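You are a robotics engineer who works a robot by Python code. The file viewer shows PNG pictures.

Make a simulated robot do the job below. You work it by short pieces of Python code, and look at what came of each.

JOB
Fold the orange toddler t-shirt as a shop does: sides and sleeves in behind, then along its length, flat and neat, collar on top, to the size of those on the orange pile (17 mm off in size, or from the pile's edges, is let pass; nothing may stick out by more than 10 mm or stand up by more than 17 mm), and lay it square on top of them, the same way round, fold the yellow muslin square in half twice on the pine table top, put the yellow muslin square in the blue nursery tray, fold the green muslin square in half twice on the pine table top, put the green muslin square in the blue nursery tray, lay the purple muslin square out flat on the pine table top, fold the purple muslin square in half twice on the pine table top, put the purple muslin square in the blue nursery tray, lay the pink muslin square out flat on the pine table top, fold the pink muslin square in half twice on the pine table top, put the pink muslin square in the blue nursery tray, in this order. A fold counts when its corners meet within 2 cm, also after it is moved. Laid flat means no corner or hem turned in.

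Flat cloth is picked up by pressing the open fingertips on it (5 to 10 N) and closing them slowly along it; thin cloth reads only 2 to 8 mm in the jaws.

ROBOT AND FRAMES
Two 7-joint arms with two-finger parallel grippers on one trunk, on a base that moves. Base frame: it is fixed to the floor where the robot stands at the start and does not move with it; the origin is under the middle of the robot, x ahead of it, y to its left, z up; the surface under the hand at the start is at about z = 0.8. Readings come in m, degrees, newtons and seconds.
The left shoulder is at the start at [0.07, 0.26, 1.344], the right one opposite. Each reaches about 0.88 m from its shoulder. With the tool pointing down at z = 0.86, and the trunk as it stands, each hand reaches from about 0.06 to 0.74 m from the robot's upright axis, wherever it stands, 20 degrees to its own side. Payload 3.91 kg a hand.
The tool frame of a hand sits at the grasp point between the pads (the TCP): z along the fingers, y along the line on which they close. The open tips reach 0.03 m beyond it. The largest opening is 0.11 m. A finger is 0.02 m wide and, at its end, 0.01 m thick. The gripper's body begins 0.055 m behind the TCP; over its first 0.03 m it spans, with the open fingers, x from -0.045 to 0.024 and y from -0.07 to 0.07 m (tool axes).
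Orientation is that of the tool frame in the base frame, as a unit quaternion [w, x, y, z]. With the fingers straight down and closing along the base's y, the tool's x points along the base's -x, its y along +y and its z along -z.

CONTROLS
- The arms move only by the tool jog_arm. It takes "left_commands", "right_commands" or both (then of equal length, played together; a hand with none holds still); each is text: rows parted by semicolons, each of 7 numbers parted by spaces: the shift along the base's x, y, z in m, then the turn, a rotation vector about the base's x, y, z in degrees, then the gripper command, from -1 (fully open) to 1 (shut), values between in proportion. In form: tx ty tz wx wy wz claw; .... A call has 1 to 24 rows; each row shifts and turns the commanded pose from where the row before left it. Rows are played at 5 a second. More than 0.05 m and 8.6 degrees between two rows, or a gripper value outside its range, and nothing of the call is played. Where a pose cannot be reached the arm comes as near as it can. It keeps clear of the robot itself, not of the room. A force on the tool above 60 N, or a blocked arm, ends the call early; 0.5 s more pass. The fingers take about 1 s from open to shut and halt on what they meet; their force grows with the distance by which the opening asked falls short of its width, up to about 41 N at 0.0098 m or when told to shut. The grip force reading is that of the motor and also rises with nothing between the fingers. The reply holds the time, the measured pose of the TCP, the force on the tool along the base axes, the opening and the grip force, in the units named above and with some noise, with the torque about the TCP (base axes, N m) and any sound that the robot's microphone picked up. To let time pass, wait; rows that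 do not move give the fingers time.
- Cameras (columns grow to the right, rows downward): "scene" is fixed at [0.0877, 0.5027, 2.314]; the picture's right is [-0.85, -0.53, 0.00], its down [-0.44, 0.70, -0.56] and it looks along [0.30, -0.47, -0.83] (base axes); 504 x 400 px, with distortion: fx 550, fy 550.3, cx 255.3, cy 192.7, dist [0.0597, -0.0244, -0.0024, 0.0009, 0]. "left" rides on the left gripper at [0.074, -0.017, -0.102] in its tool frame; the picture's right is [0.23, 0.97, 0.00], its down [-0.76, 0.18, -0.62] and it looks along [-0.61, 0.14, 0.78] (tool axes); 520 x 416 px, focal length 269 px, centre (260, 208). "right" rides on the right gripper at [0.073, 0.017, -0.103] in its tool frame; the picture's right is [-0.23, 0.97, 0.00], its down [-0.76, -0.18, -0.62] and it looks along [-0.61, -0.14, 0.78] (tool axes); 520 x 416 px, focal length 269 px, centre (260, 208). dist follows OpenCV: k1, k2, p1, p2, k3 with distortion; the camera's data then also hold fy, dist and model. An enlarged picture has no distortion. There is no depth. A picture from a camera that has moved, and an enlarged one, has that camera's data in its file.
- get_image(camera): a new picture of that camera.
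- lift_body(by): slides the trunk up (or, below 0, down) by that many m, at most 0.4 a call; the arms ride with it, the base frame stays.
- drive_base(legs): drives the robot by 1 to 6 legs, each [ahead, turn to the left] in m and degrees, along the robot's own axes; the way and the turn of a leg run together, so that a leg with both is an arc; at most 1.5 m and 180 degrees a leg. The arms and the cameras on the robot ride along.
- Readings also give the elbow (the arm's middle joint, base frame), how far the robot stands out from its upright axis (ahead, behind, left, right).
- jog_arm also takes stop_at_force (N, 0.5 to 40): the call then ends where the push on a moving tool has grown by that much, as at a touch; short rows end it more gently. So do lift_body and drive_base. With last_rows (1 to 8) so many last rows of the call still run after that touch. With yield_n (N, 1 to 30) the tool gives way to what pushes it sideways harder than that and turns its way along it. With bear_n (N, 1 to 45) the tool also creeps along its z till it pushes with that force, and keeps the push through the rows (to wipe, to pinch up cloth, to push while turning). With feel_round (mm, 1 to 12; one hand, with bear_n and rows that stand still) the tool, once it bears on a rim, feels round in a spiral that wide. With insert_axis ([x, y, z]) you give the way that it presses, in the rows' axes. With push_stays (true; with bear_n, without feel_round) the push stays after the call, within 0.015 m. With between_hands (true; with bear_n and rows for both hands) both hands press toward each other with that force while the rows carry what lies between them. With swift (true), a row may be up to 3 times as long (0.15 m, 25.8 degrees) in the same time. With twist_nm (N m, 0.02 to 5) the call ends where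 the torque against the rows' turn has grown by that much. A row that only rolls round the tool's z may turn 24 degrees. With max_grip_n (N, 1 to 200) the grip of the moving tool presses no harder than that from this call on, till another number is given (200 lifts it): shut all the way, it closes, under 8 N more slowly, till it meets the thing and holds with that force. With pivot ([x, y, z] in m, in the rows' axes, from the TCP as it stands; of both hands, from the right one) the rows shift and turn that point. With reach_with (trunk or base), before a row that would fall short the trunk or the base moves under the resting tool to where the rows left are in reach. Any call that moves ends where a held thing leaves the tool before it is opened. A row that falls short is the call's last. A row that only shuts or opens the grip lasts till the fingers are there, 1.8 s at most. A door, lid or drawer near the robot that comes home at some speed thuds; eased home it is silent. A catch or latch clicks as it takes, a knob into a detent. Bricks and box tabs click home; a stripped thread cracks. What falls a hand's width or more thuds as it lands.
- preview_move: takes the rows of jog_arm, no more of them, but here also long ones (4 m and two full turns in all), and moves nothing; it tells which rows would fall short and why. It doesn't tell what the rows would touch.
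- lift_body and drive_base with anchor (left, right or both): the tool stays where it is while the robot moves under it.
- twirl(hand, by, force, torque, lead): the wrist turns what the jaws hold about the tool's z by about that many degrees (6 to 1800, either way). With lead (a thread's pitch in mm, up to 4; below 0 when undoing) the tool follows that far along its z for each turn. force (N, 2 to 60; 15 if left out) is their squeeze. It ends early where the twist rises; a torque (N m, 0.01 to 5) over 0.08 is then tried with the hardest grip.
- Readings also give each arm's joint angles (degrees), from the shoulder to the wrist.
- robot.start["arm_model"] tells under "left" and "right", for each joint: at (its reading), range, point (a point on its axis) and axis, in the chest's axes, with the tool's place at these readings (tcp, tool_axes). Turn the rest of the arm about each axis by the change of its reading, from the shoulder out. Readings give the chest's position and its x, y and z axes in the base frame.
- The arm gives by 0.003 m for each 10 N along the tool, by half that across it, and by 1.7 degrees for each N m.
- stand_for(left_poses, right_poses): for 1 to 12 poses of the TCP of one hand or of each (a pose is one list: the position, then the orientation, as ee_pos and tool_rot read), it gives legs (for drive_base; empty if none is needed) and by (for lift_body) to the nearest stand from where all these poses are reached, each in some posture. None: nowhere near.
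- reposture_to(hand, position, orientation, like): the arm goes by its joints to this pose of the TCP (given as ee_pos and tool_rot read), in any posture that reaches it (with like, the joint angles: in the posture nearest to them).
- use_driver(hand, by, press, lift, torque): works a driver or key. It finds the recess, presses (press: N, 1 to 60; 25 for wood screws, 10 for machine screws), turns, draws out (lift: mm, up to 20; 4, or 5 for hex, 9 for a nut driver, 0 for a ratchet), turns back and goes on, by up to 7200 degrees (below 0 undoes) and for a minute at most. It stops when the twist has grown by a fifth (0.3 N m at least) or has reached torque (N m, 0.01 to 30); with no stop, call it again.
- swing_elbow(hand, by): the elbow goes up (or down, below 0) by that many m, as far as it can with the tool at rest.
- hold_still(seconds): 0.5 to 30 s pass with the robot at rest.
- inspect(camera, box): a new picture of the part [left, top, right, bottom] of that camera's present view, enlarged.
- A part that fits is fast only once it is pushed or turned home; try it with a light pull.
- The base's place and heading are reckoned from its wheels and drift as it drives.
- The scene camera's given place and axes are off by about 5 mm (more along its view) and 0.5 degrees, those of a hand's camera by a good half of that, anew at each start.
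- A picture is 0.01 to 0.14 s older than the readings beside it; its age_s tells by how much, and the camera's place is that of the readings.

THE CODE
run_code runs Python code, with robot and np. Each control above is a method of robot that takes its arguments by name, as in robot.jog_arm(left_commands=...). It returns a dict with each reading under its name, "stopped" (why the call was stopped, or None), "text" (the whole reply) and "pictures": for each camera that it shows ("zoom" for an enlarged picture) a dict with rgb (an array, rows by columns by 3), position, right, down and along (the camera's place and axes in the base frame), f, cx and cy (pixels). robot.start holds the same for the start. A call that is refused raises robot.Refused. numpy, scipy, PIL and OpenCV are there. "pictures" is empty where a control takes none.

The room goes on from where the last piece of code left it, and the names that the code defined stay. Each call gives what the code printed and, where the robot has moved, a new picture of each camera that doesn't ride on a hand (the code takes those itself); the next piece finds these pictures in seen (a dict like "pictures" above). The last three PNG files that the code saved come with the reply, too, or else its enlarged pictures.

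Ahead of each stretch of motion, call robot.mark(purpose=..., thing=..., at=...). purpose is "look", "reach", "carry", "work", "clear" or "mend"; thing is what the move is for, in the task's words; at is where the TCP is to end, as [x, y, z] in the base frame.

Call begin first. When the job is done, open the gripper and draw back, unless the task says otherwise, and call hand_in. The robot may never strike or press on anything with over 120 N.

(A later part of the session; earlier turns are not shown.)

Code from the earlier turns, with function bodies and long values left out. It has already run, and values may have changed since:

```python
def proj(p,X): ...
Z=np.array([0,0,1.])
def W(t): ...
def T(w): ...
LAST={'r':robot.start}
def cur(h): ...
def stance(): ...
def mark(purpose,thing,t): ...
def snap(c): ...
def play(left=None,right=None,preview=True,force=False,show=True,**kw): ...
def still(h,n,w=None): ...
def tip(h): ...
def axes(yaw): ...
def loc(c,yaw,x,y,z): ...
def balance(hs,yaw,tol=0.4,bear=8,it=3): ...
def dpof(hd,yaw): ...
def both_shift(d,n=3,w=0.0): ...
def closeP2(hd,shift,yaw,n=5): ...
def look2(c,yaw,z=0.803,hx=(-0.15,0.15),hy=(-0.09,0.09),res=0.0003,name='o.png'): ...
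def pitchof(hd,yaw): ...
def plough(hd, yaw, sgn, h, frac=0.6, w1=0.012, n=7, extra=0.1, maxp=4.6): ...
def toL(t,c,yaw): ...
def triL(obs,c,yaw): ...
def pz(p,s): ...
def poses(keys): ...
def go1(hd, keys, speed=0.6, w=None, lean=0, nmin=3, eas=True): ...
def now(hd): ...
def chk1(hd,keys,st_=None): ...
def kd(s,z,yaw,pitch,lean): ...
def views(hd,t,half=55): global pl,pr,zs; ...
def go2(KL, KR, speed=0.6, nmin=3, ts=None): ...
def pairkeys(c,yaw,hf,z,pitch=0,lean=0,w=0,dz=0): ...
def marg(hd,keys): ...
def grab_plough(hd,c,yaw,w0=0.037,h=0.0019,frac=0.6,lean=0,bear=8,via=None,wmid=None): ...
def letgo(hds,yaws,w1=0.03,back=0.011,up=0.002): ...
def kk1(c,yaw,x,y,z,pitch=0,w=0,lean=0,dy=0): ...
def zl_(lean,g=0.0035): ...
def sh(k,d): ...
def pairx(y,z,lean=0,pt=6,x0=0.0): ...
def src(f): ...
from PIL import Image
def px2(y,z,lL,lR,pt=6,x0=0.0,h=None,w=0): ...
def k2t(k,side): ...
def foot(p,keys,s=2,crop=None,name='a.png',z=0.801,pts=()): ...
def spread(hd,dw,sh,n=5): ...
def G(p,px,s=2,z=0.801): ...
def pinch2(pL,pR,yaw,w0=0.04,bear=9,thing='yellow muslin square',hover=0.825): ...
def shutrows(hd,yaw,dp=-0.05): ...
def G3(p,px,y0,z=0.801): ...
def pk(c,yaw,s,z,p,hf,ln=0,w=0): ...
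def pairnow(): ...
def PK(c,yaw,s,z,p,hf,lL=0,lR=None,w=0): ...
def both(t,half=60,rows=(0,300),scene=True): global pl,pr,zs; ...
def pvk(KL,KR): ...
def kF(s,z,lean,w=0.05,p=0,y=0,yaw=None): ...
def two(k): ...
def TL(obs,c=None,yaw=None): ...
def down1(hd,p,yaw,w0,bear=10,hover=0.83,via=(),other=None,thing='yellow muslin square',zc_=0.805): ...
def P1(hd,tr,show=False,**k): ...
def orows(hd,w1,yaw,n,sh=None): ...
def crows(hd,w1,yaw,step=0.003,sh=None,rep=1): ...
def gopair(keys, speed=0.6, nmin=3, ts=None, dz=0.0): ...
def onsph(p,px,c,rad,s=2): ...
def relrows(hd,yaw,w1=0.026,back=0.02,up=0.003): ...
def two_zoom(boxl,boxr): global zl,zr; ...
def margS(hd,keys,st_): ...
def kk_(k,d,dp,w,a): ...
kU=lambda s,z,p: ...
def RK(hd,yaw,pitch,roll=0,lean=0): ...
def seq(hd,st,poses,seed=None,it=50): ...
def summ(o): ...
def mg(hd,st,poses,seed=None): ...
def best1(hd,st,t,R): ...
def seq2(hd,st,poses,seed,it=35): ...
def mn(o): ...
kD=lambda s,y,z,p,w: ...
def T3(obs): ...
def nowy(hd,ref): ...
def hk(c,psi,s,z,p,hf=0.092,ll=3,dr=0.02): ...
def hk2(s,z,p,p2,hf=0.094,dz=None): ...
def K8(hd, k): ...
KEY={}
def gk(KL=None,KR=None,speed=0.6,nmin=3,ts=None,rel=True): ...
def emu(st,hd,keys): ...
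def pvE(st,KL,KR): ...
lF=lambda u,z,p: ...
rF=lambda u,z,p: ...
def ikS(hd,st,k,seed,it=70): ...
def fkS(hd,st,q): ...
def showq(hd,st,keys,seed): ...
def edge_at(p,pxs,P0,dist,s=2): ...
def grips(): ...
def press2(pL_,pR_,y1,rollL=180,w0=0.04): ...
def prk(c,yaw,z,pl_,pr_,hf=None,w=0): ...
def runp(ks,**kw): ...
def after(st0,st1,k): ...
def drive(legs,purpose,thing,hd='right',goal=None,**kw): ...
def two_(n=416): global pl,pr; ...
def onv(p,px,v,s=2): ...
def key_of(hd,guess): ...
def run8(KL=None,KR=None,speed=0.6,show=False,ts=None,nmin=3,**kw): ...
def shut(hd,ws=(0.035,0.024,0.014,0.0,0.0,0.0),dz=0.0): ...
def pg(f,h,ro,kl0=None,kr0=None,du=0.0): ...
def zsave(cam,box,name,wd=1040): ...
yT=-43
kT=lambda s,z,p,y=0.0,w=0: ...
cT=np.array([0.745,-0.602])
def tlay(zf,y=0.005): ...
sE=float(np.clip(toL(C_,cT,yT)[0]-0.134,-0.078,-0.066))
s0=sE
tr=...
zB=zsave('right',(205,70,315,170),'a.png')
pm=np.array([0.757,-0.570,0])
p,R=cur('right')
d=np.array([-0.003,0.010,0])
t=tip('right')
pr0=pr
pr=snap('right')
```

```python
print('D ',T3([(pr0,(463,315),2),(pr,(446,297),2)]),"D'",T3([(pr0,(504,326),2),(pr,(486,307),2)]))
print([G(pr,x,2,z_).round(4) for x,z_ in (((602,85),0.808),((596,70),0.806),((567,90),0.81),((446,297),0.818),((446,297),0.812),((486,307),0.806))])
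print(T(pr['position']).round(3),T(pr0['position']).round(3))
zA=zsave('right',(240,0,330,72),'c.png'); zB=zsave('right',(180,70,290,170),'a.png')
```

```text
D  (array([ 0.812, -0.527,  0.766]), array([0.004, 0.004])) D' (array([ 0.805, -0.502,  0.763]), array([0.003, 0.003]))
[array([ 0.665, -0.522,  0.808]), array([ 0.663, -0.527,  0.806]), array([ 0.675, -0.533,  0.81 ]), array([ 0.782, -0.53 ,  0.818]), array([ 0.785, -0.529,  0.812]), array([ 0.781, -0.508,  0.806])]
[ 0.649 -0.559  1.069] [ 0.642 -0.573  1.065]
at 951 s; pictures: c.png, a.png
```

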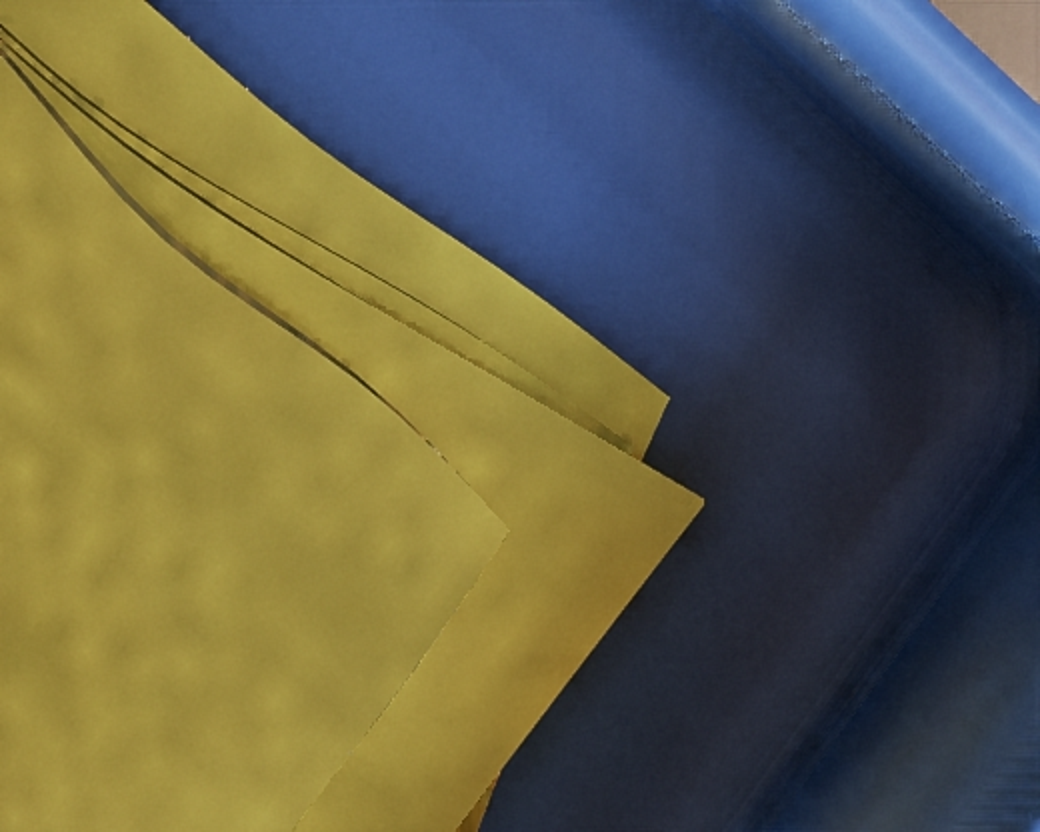

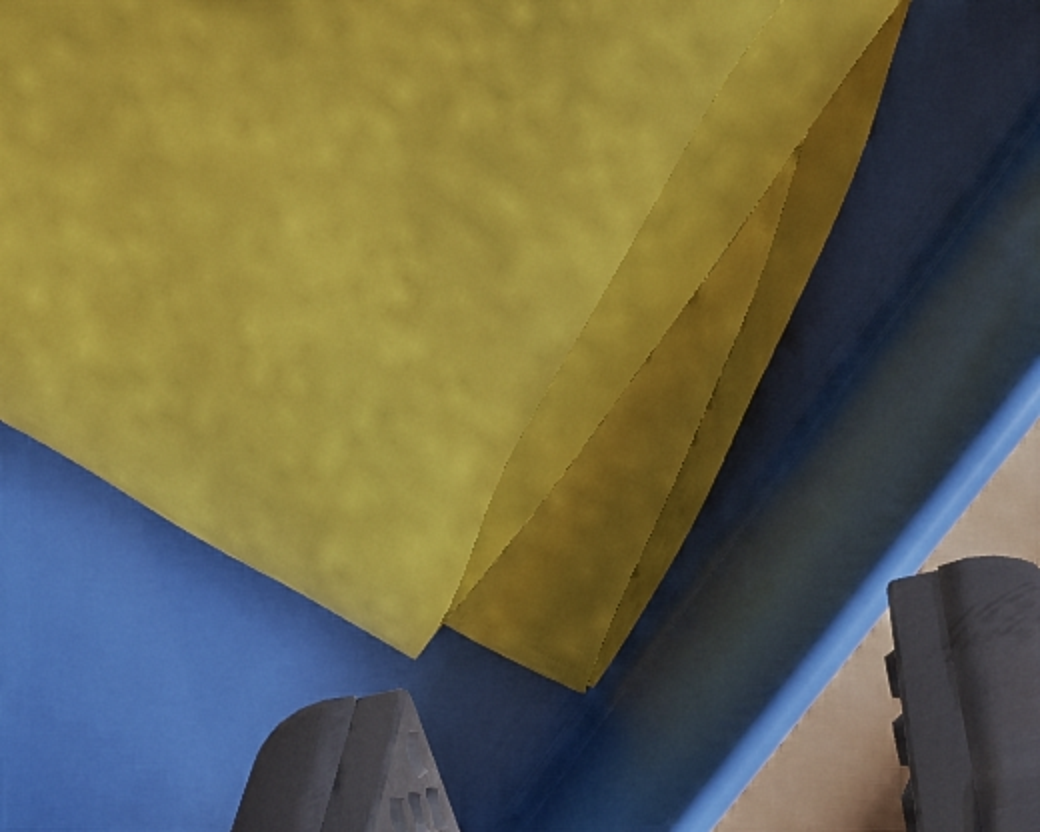

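```python
pm=np.array([0.774,-0.560,0])
mark('mend','yellow muslin square',pm+Z*0.843)
run8(None,[(0.755,-0.548,0.885,yT,0,0.012,0,0),(*pm[:2],0.835,yT,0,0.0,0,0),(*pm[:2],0.8125,yT,0,0.0,0,0)],speed=0.5,show=True)
run8(None,[(pm[0]-0.001,pm[1]+0.012,0.8125,yT,0,0.0,0,0)],speed=0.07,show=True)
zA=zsave('right',(130,40,400,256),'a.png')
mark('clear','yellow muslin square',np.array([0.72,-0.53,0.97]))
run8(None,[(pm[0]-0.001,pm[1]+0.012,0.85,yT,0,0.0,0,0),(0.745,-0.535,0.91,yT,2,0.02,0,0),(0.715,-0.525,0.94,yT,3,0.03,0,0)],speed=0.55)
pr0=pr
pr=snap('right'); Image.fromarray(pr['rgb'][:250]).resize((1040,500),Image.BICUBIC).save('c.png')
```

```text
t=953.1 stance [ 0.194 -0.035  5.368  1.268]
  l p [0.582 0.299 0.98 ] z [ 0.01 -0.09 -1.  ] x [-0.1   0.99 -0.09] w 0.0350 g 0.1 F [ 0.4 -0.  -0.3] q [ 100   50 -110  126  -71   -1   75] elb [0.48 0.53 1.3 ]
  r p [ 0.774 -0.56   0.843] z [ 0. -0. -1.] x [-0.68 -0.73 -0.  ] w 0.0000 g 31.6 F [-0.2 -0.1 -0.2] q [  83   52 -119   59  -57   13   61] elb [ 0.56 -0.54  1.22]
t=954.6 stance [ 0.193 -0.035  5.368  1.268]
  l p [0.582 0.299 0.98 ] z [ 0.01 -0.09 -1.  ] x [-0.1   0.99 -0.09] w 0.0350 g 0.1 F [ 0.3  0.  -0.4] q [ 100   50 -110  126  -71   -1   75] elb [0.48 0.53 1.3 ]
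  r p [ 0.773 -0.548  0.842] z [-0.  0. -1.] x [-0.68 -0.73 -0.  ] w 0.0000 g 31.6 F [-0.   0.1 -0.3] q [  83   52 -119   61  -58   12   62] elb [ 0.56 -0.54  1.22]
at 957 s; pictures: scene, a.png, c.png
```

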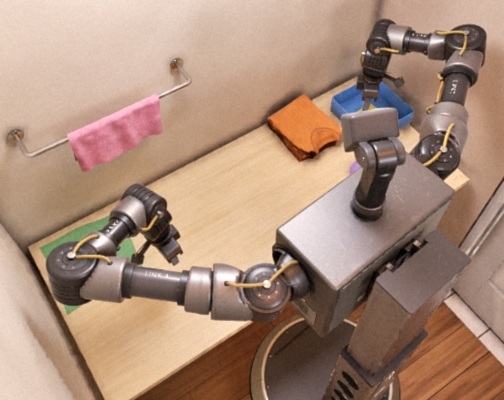

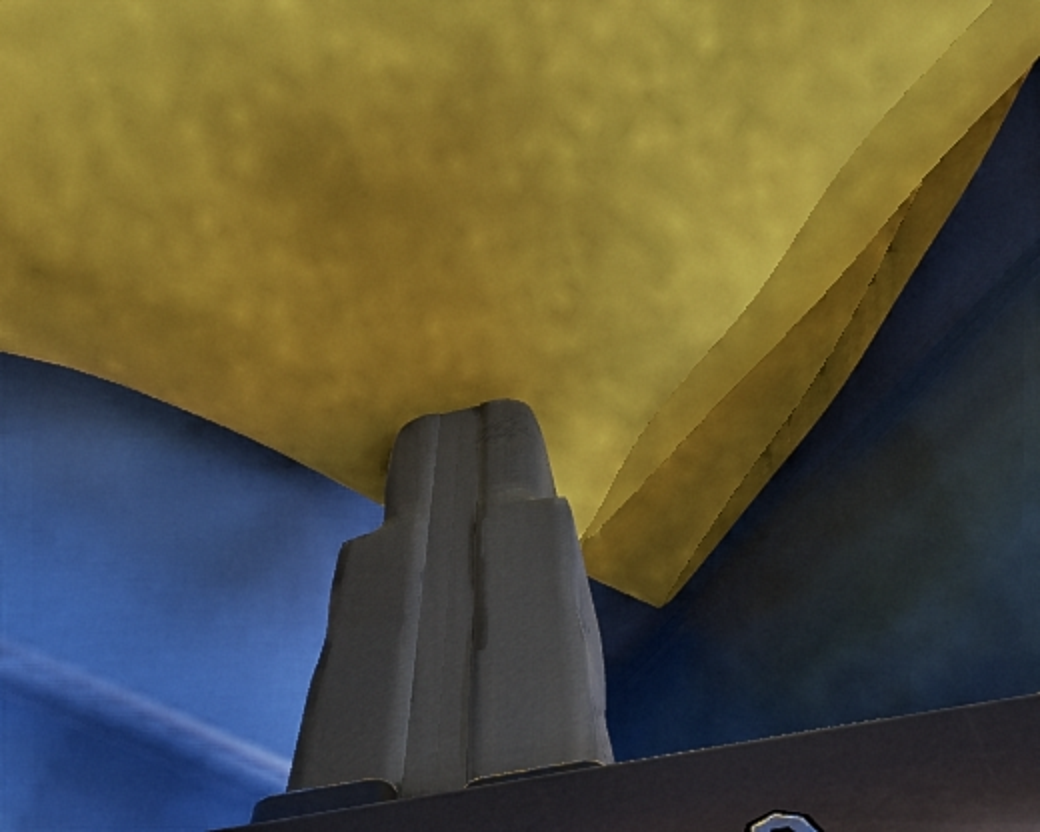

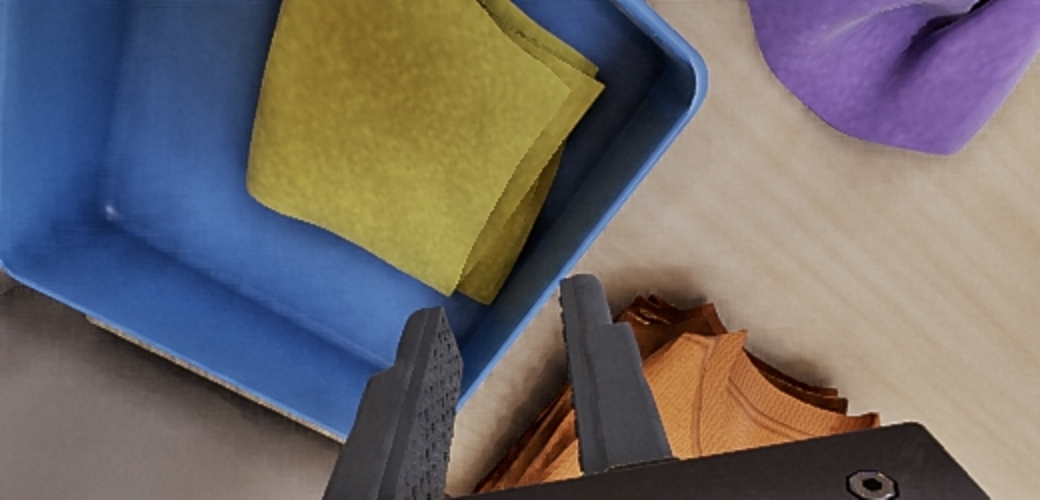

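```python
zB=zsave('right',(200,120,260,168),'a.png')
D_=T3([(zA,(662,606),2),(pr,(488,305),2)]); print("D'",D_)
print([G(pr,x,2,z_).round(4) for x,z_ in (((605,85),0.808),((599,70),0.806),((570,91),0.81),((451,296),0.816),((451,296),0.812),((488,305),0.807))])
pl=snap('left'); Image.fromarray(pl['rgb']).resize((1040,832),Image.BICUBIC).save('c.png')
```

```text
D' (array([ 0.781, -0.508,  0.806]), array([0., 0.]))
[array([ 0.666, -0.521,  0.808]), array([ 0.663, -0.527,  0.806]), array([ 0.675, -0.532,  0.81 ]), array([ 0.783, -0.528,  0.816]), array([ 0.785, -0.528,  0.812]), array([ 0.781, -0.508,  0.807])]
at 957 s; pictures: a.png, c.png
```

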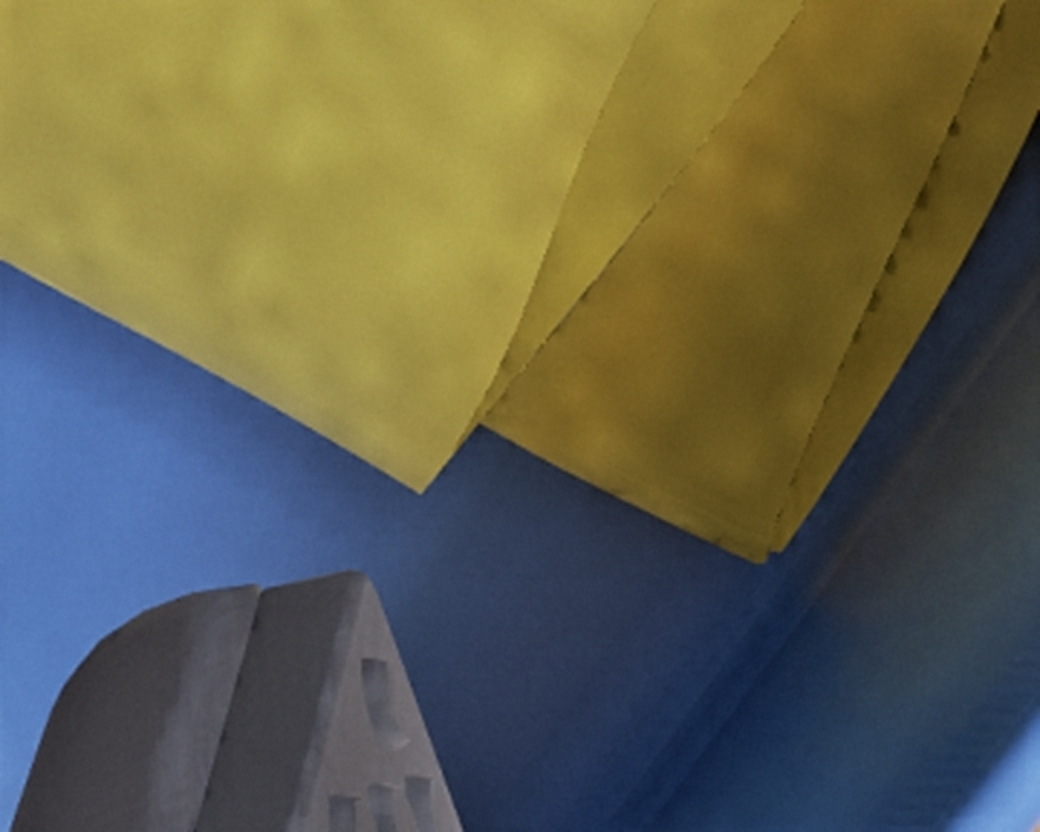

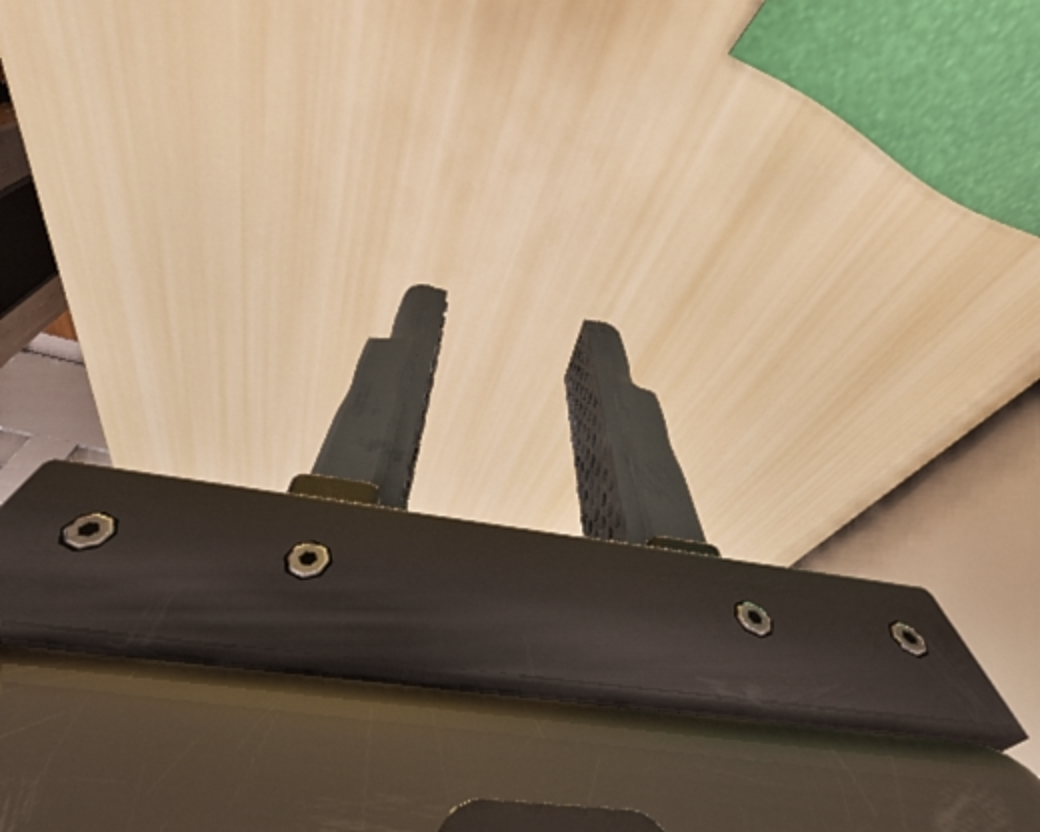

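```python
gNR=G(pl,(730,53)); print(gNR.round(4),G(pl,(762,3)).round(4),G(pl,(1036,237)).round(4),G(pl,(880,145)).round(4))
q=LAST['r']['left_joint angles']; print(q,T(LAST['r']['left_elbow']).round(3))
showq('left',stance(),[(0.581,0.297,0.95,5,0,0,5,0),(0.67,0.375,0.83,42,0,0,0,0),(0.67,0.375,0.802,42,0,0,0,0),(0.774,0.36,0.802,0,0,0,0,0),(0.66,0.25,0.825,55,5,0,0,0),(0.60,0.05,0.825,70,10,0,0,0),(0.56,-0.13,0.825,75,10,0,0,0)],q)
```

```text
[0.65  0.365 0.801] [0.653 0.383 0.801] [0.843 0.347 0.801] [0.736 0.357 0.801]
[99.8, 50.0, -110.6, 126.2, -70.7, -1.0, 74.9] [0.476 0.525 1.305]
[0.58, 0.3, 0.95, 5.0, 0.0, 0.0, 5.0, 0.0] [ 101.   50. -112.  127.  -70.   -1.   75.] e0.000 cam [0.59 0.38 1.08] elb [0.48 0.52 1.31]
[0.67, 0.38, 0.83, 42.0, 0.0, 0.0, 0.0, 0.0] [  81.   45. -106.   91.  -68.   -7.   82.] e0.000 cam [0.63 0.44 0.96] elb [0.5  0.5  1.22]
[0.67, 0.38, 0.8, 42.0, 0.0, 0.0, 0.0, 0.0] [  76.   44. -103.   87.  -67.   -9.   79.] e0.000 cam [0.63 0.44 0.93] elb [0.5  0.5  1.19]
[0.77, 0.36, 0.8, 0.0, 0.0, 0.0, 0.0, 0.0] [  78.   28. -104.   55.  -67.    2.   24.] e0.000 cam [0.79 0.43 0.93] elb [0.56 0.41 1.19]
[0.66, 0.25, 0.82, 55.0, 5.0, 0.0, 0.0, 0.0] [  83.   30. -111.  101.  -70.  -15.  120.] e0.000 cam [0.6  0.3  0.96] elb [0.56 0.43 1.22]
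[0.6, 0.05, 0.82, 70.0, 10.0, 0.0, 0.0, 0.0] [  83.   -4. -115.  100.  -76.  -13.  170.] e0.000 cam [0.53 0.07 0.96] elb [0.61 0.21 1.21]
[0.56, -0.13, 0.82, 75.0, 10.0, 0.0, 0.0, 0.0] [  73.  -23. -104.   78.  -84.  -15.  172.] e0.024 cam [ 0.49 -0.09  0.96] elb [0.57 0.09 1.17]
at 957 s; pictures: none, as the robot has not moved
```

```python
GN='green muslin square'
yg=39; pg_=loc(gNR,yg,0.036,0.0,0)
k=KEY['left']; KEY['left']=(*k[:3],k[3],0,k[5],k[6],0)
kl=[(0.63,0.34,0.91,20,0,0.03,2,70),(*pg_[:2],0.865,yg,0,0.028,0,150),(*pg_[:2],0.828,yg,0,0.028,0,180)]
kr=[(0.68,-0.46,0.95,-28,2,0.035,0,0),(0.655,-0.37,0.95,0,0,0.04,0,0),(0.645,-0.30,0.945,20,0,0.04,0,0)]
print(pvE(stance(),kl,kr))
mark('reach',GN,pg_+Z*0.83); run8(kl,kr,speed=0.95,show=True)
pl=snap('left'); foot(pl,[KEY['left']],crop=(0,0,520,330),name='a.png');
```

```text
every row is in reach
t=961.9 stance [ 0.194 -0.035  5.368  1.267]
  l p [0.678 0.388 0.858] z [-0.  0. -1.] x [ 0.63 -0.77 -0.  ] w 0.0291 g 0.1 F [ 0.4  0.1 -0.1] q [  92   42 -126   90  -55    1  -98] elb [0.51 0.49 1.26]
  r p [ 0.645 -0.3    0.975] z [-0. -0. -1.] x [ 0.35 -0.94  0.  ] w 0.0395 g 0.1 F [-0.2 -0.1 -0.1] q [ 102   46 -115  125  -72   -2   62] elb [ 0.59 -0.51  1.32]
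at 962 s; pictures: scene, a.png
```

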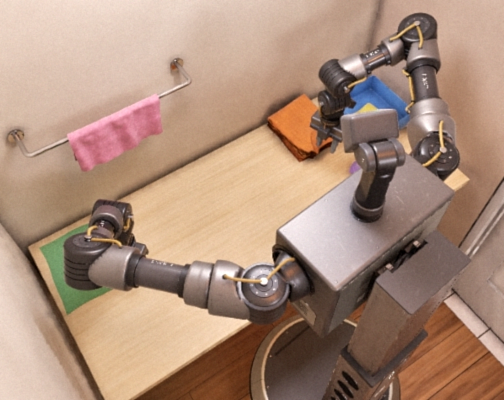

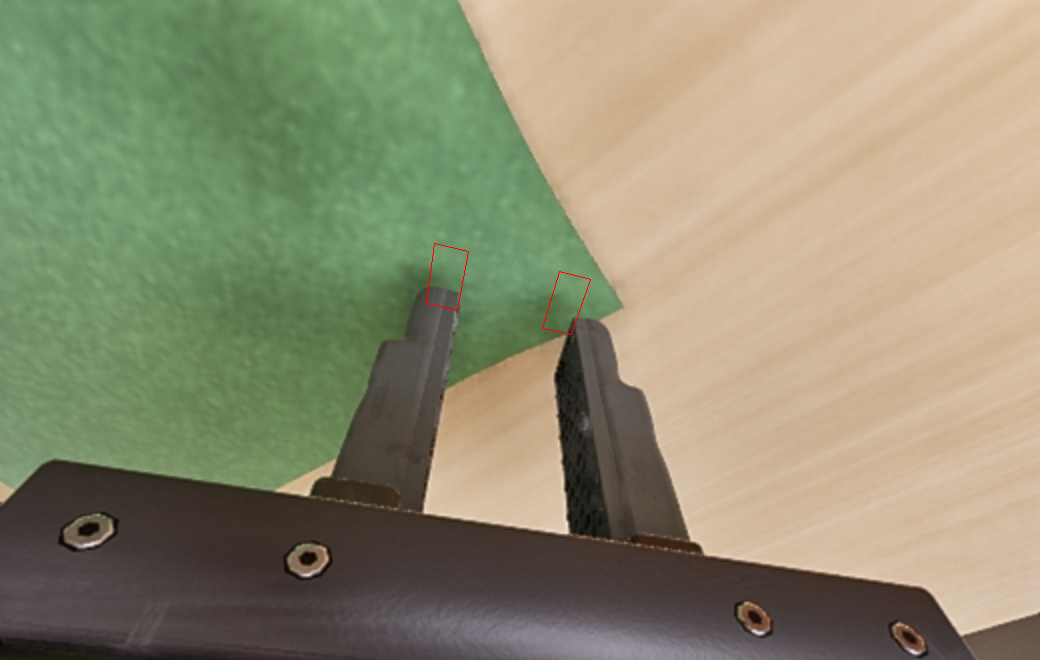

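```python
def pinch1(hd,k,bear=9,zc=0.804,it=2):
    kk=(k[0],k[1],zc,*k[3:]); a_=[[(k[0],k[1],zc+0.011,*k[3:]),kk]]
    run8(*(a_+[None] if hd=='left' else [None]+a_),speed=0.4)
    P1(hd,still(hd,3),bear_n=bear); balance([hd],k[3],bear=bear,it=it)
    P1(hd,crows(hd,0,k[3]),bear_n=bear); KEY[hd]=(*tip(hd),k[3],k[4],0,k[6],k[7]); print(grips(),tip(hd).round(4))
pinch1('left',KEY['left'])
zA=zsave('left',(170,80,350,224),'c.png')
DR=[(*pg_[:2],0.82,yg,0,0,0,180),(0.668,0.35,0.828,48,3,0,0,180),(0.655,0.2,0.828,68,5,0,0,180),(0.635,0.03,0.826,78,5,0,0,180),(0.622,-0.05,0.82,79,5,0,0,180),(0.618,-0.075,0.811,79,5,0,0,180)]
print(pvE(stance(),DR,None))
if LAST['r']['left_gripper_force']>3 and LAST['r']['left_grip_width']>0.0012:
    mark('carry',GN,np.array(DR[-1][:3])+Z*0.03); run8(DR,None,speed=0.5,show=True)
both((0.68,0.08,0.81),half=75,rows=(0,330)); Image.fromarray(zA['rgb']).save('c.png')
```

```text
left cop -0.0163 dp -0.64
{'left': (array([0.001, 0.009]), 9.5)}
{'left': (0.0027, 6.1), 'right': (0.0395, 0.1)} [0.679 0.386 0.801]
every row is in reach
t=983.1 stance [ 0.194 -0.036  5.373  1.268]
  l p [ 0.617 -0.078  0.837] z [ 0.01  0.08 -1.  ] x [ 0.98 -0.2  -0.  ] w 0.0027 g 6.8 F [0.5 0.4 0. ] q [  81  -19 -115   76  -71   -4  -11] elb [0.59 0.11 1.2 ]
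  r p [ 0.645 -0.3    0.975] z [-0. -0. -1.] x [ 0.35 -0.94  0.  ] w 0.0395 g 0.0 F [-0.6  0.2 -0.3] q [ 102   46 -115  125  -72   -2   62] elb [ 0.59 -0.51  1.32]
at 983 s; pictures: scene, a.png, b.png, c.png
```

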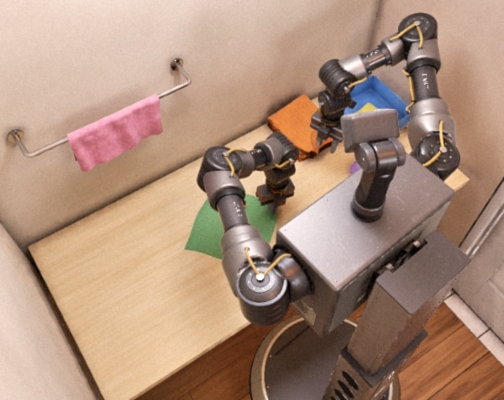

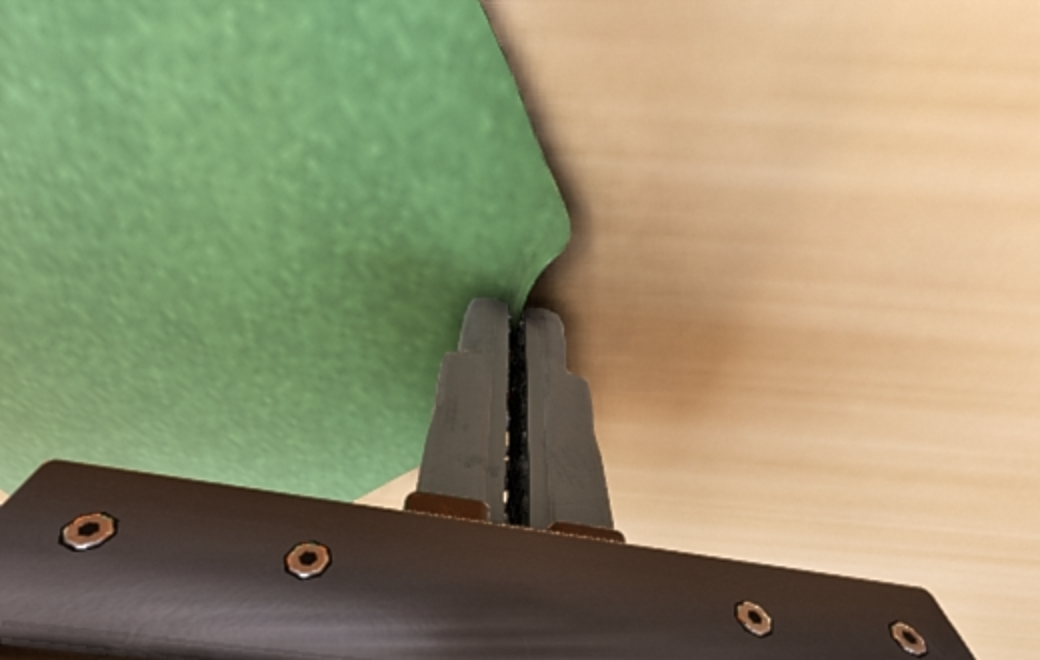

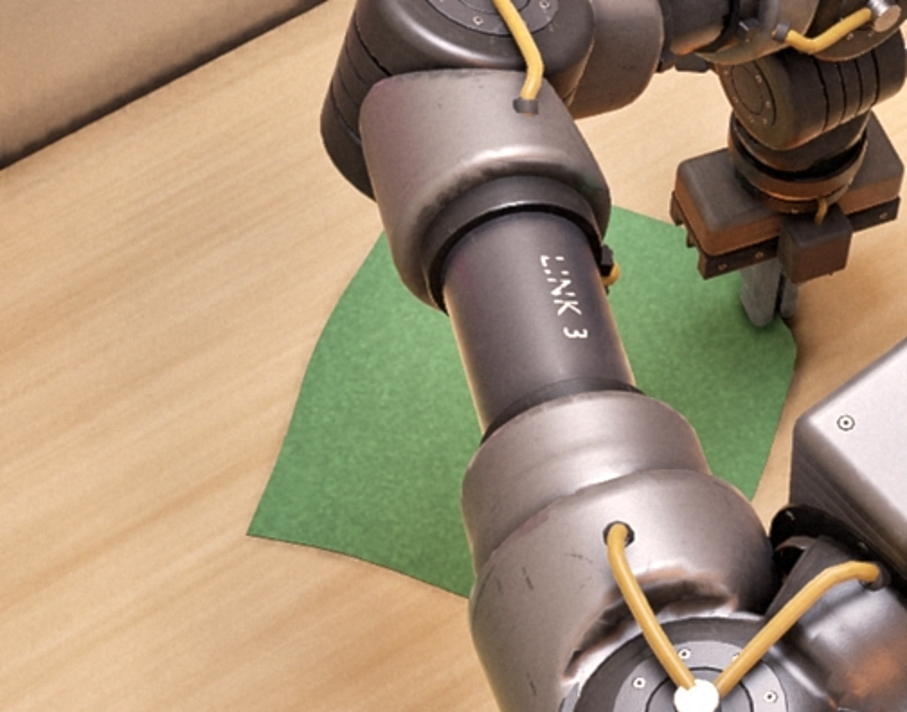

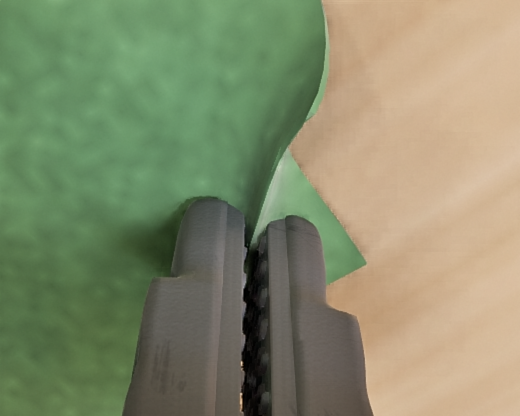

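```python
pr=snap('right'); c=proj(pr,W(tip('left'))); print(c)
zA=zsave('right',(c[0]-50,c[1]-40,c[0]+50,c[1]+40),'c.png')
zB=zsave('left',(200,100,330,204),'a.png')
```

```text
[257.692 253.76 ]
at 983 s; pictures: c.png, a.png
```

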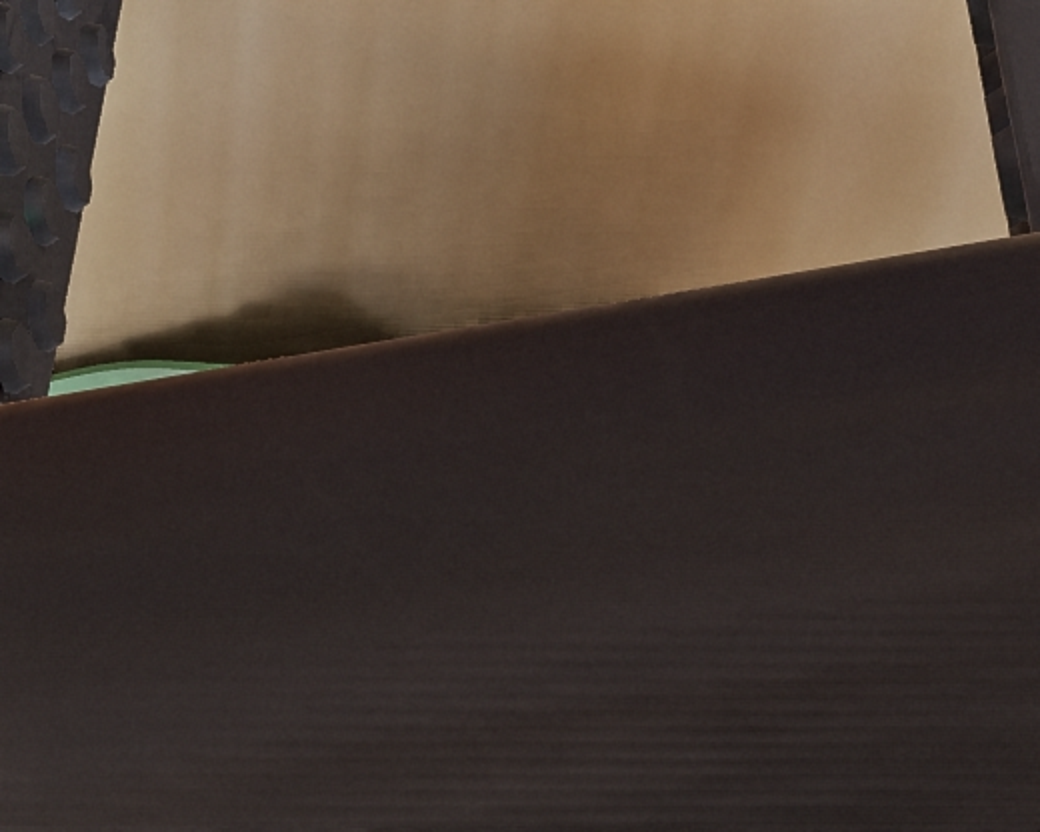

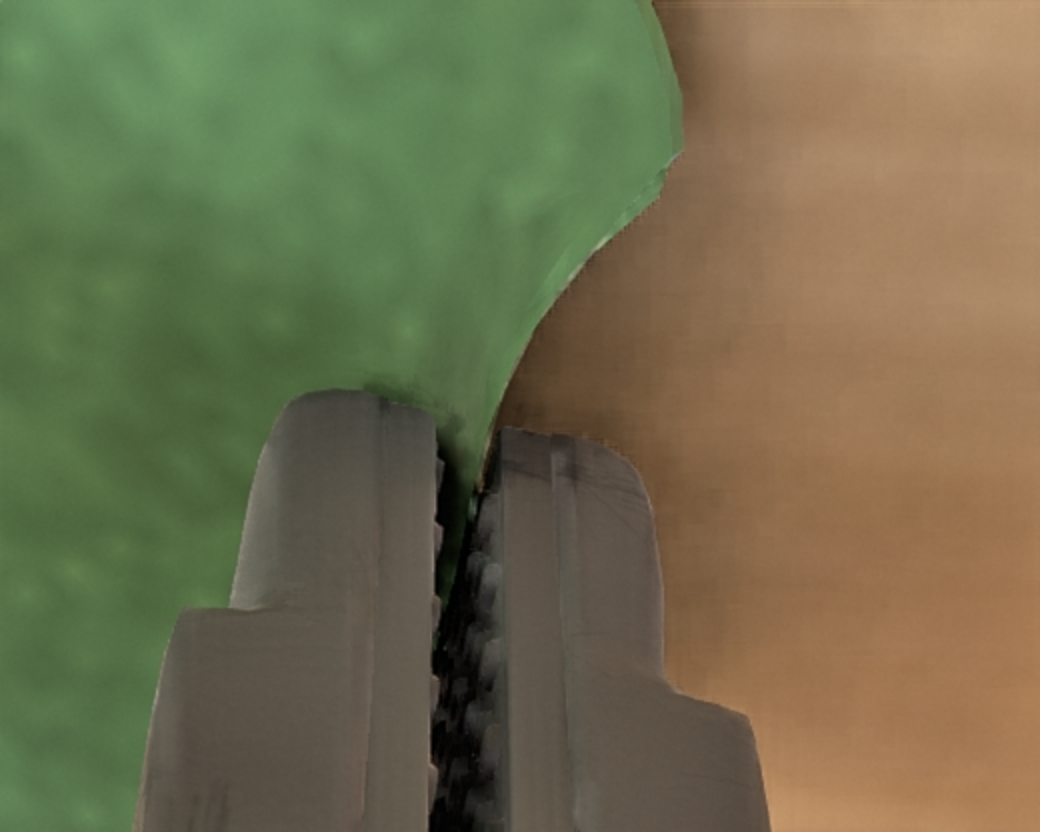

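```python
mark('clear',GN,np.array([0.62,-0.07,0.87]))
run8([(0.618,-0.075,0.826,79,-10,0,0,180),(0.617,-0.078,0.832,79,-28,0,0,180)],None,speed=0.6)
P1('left',[K8('left',(0.617,-0.078,z,79,-28,w,0,180)) for z,w in ((0.832,0.015),(0.833,0.03),(0.835,0.04),(0.837,0.04))]); KEY['left']=(0.617,-0.078,0.837,79,-28,0.04,0,180)
cG=np.array([0.645,0.055]); yg=32
kl=[(0.615,-0.05,0.875,70,-18,0.04,0,180),(0.595,0.07,0.90,48,-5,0.04,0,180),(*loc(cG,yg,0,0.115,0.885),yg,0,0.04,0,180)]
kr=[(0.655,-0.28,0.94,22,0,0.04,0,0),(0.69,-0.16,0.92,28,0,0.04,0,0),(*loc(cG,yg,0,-0.115,0.885),yg,0,0.04,0,0)]
mark('reach',GN,np.array(kl[-1][:3])+Z*0.03); run8(kl,kr,speed=0.7,show=True)
both((0.66,0.06,0.81),half=75,rows=(0,300))
```

```text
t=989.7 stance [ 0.194 -0.035  5.368  1.267]
  l p [0.584 0.154 0.914] z [-0.01  0.   -1.  ] x [ 0.53 -0.85 -0.01] w 0.0399 g 0.1 F [ 0.4 -0.  -0.3] q [  95   19 -118  121  -65   -9  -54] elb [0.59 0.36 1.28]
  r p [ 0.706 -0.042  0.914] z [-0. -0. -1.] x [ 0.53 -0.85 -0.  ] w 0.0395 g 0.1 F [-0.5  0.3 -0.1] q [  91    5 -111   89  -69    2   57] elb [ 0.67 -0.26  1.26]
at 990 s; pictures: scene, a.png, c.png, b.png
```

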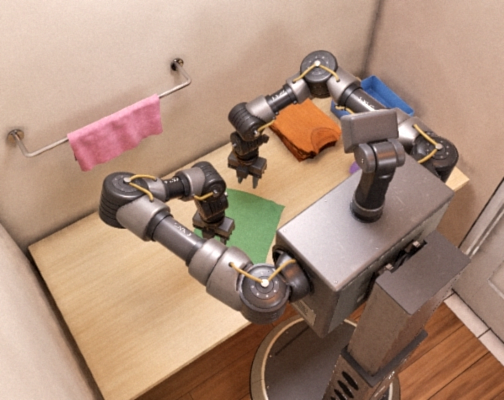

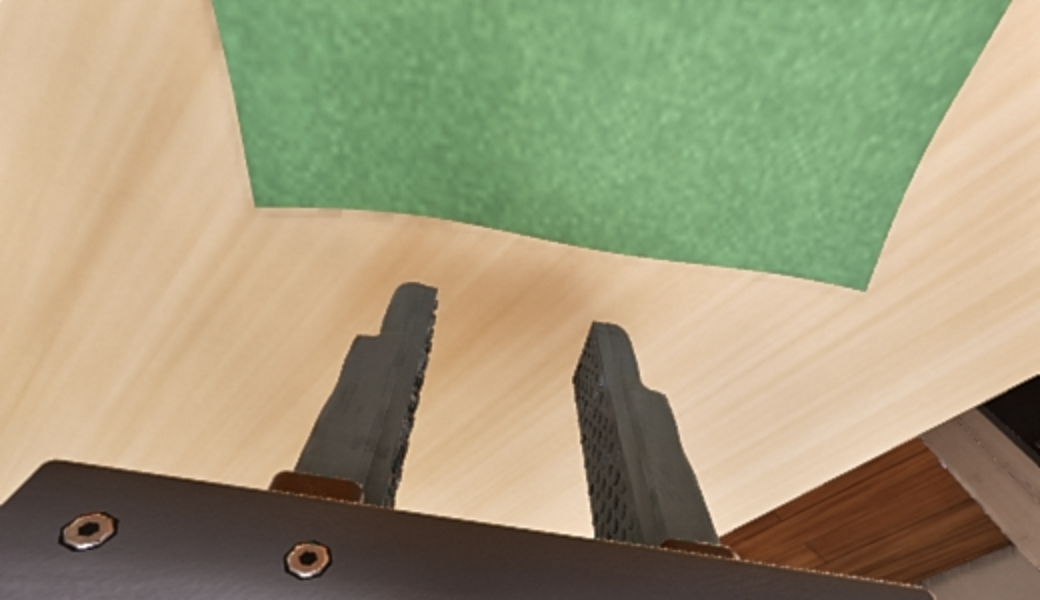

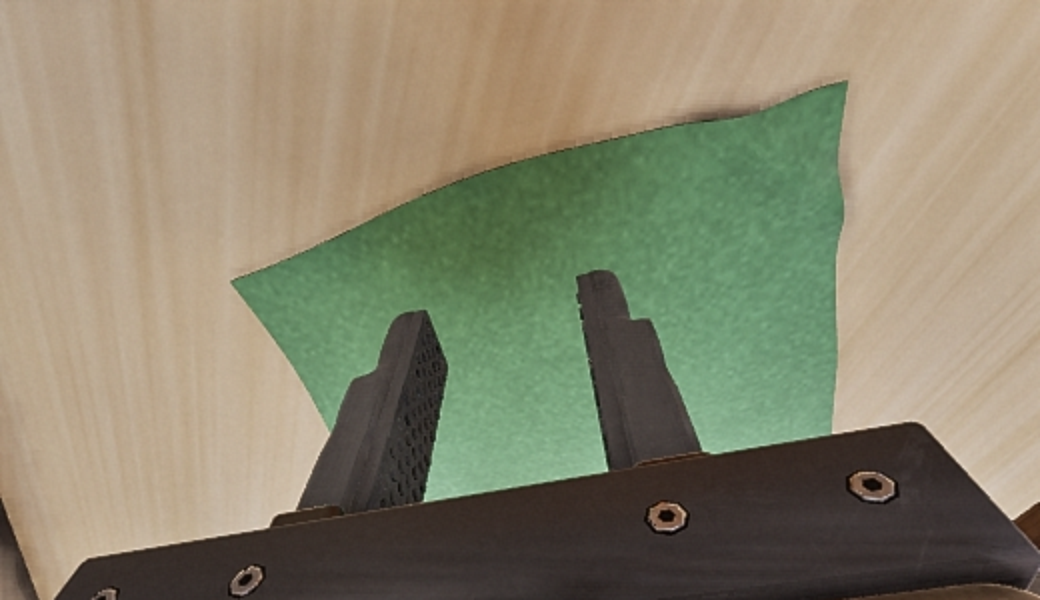

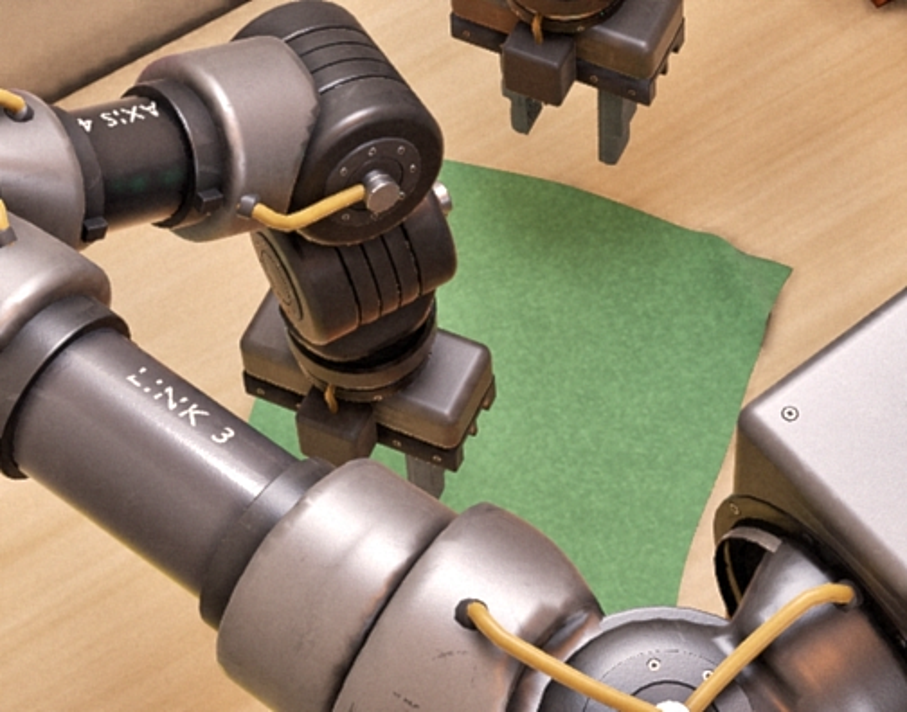

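```python
def midedge(p,pxs,extra=0.0):
    Q=np.array([G(p,x) for x in pxs]); d=np.r_[0,np.cumsum(np.linalg.norm(np.diff(Q,axis=0),axis=1))]; f=lambda s: np.array([np.interp(s,d,Q[:,i]) for i in range(3)])
    m=(d[-1]+extra)/2; tg=f(m-0.025)-f(m+0.025); print('len %.4f'%d[-1],'ends',Q[0].round(3),Q[-1].round(3),'dir %.1f'%np.degrees(np.arctan2(tg[1],tg[0]))); return f(m)
mL=midedge(pl,[(255,207),(340,209),(420,216),(500,231),(600,251),(700,265),(780,275),(866,291)])
mR=midedge(pr,[(231,281),(300,252),(370,220),(450,184),(550,155),(650,131),(700,121),(760,112),(810,93),(849,81)],0.001)
y1=np.degrees(np.arctan2(*(mL-mR)[1::-1]))-90; a,b=axes(y1); pL_=mL-b*0.0135; pR_=mR+b*0.0135; print(mL.round(4),mR.round(4),np.linalg.norm(mL-mR),y1)
mark('reach',GN,pL_+Z*0.03)
run8([(*pL_[:2],0.85,y1,0,0.04,0,180),(*pL_[:2],0.825,y1,0,0.04,0,180)],[(*pR_[:2],0.85,y1,0,0.04,0,0),(*pR_[:2],0.825,y1,0,0.04,0,0)],speed=0.6)
two_(300); foot(pl,[KEY['left']],crop=(0,0,520,300),name='a.png'); foot(pr,[KEY['right']],crop=(0,0,520,300),name='c.png');
```

```text
len 0.2513 ends [0.658 0.217 0.801] [0.459 0.065 0.801] dir 34.8
len 0.2471 ends [0.812 0.02  0.801] [ 0.612 -0.124  0.801] dir 34.1
[0.56  0.139 0.801] [ 0.716 -0.059  0.801] 0.2529338339742886 38.1885005515519
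at 991 s; pictures: scene, a.png, c.png
```

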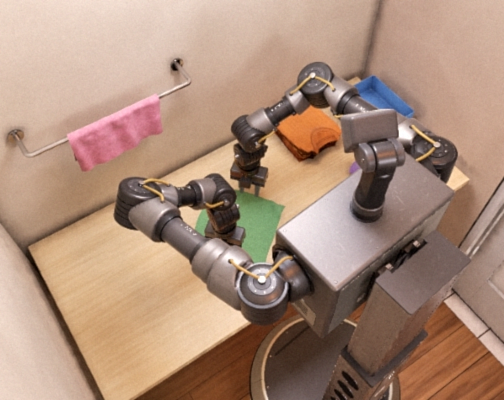

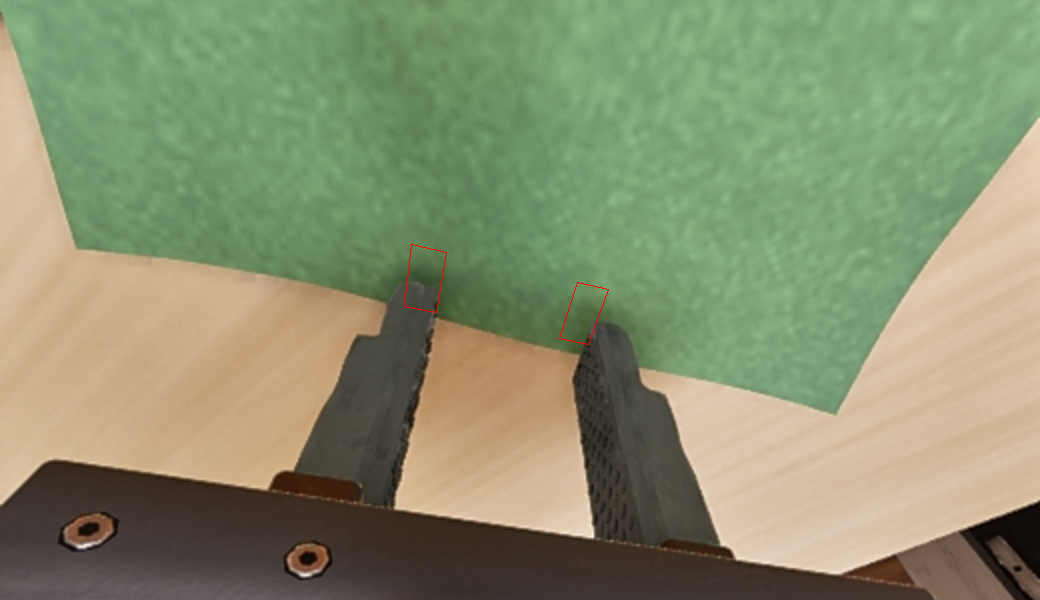

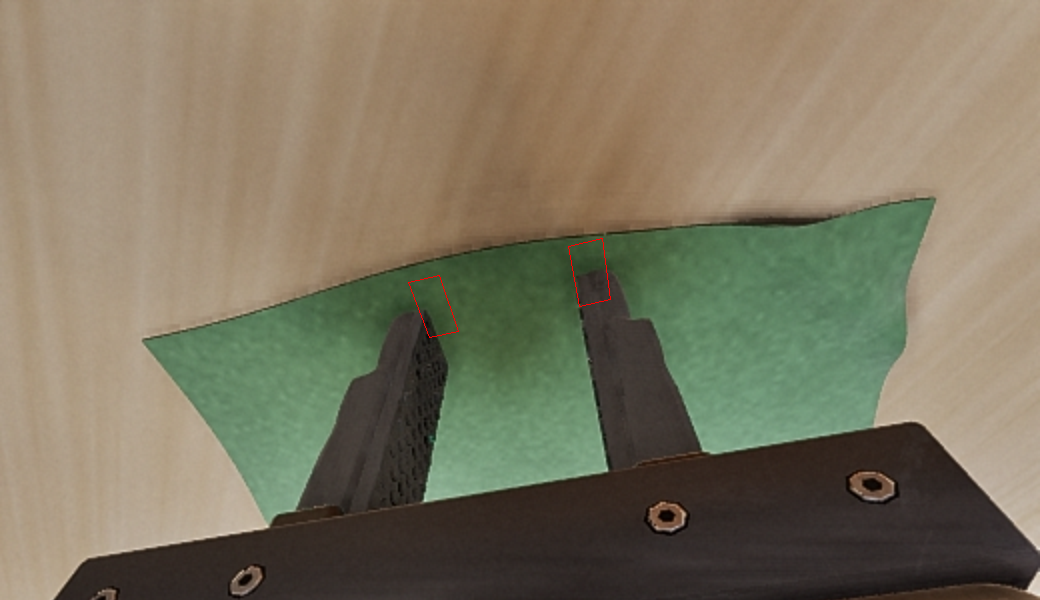

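```python
def halves(cl,cr):
    out=[]
    for n_,p_,hd,pxs in (('L',pl,'left',cl),('R',pr,'right',cr)):
        q=[toL(G(p_,x),tip(hd),y1)[:2] for x in pxs]; print(n_,q); out.append((q[0][0]+q[1][0])/2)
    return out
oL,oR=halves([(75,249),(835,414)],[(142,340),(936,198)])
pL_=pL_+a*np.clip(oL,-0.004,0.004); pR_=pR_+a*np.clip(oR-0.0005,-0.004,0.004)
press2(pL_,pR_,y1)
mark('work',GN,pL_+Z*0.03)
play(crows('left',0,y1),crows('right',0,y1),bear_n=9,show=False); print(grips())
two_(300)
```

```text
L [array([0.125, 0.014]), array([-0.125,  0.017])]
R [array([ 0.124, -0.01 ]), array([-0.122,  0.   ])]
left cop -0.0187 dp -0.35
{'left': (array([-0.002,  0.012]), 8.0), 'right': (array([ 0.002, -0.01 ]), 9.2)}
{'left': (0.0025, 40.5), 'right': (0.0025, 41.2)}
at 1008 s; pictures: scene, a.png, c.png
```

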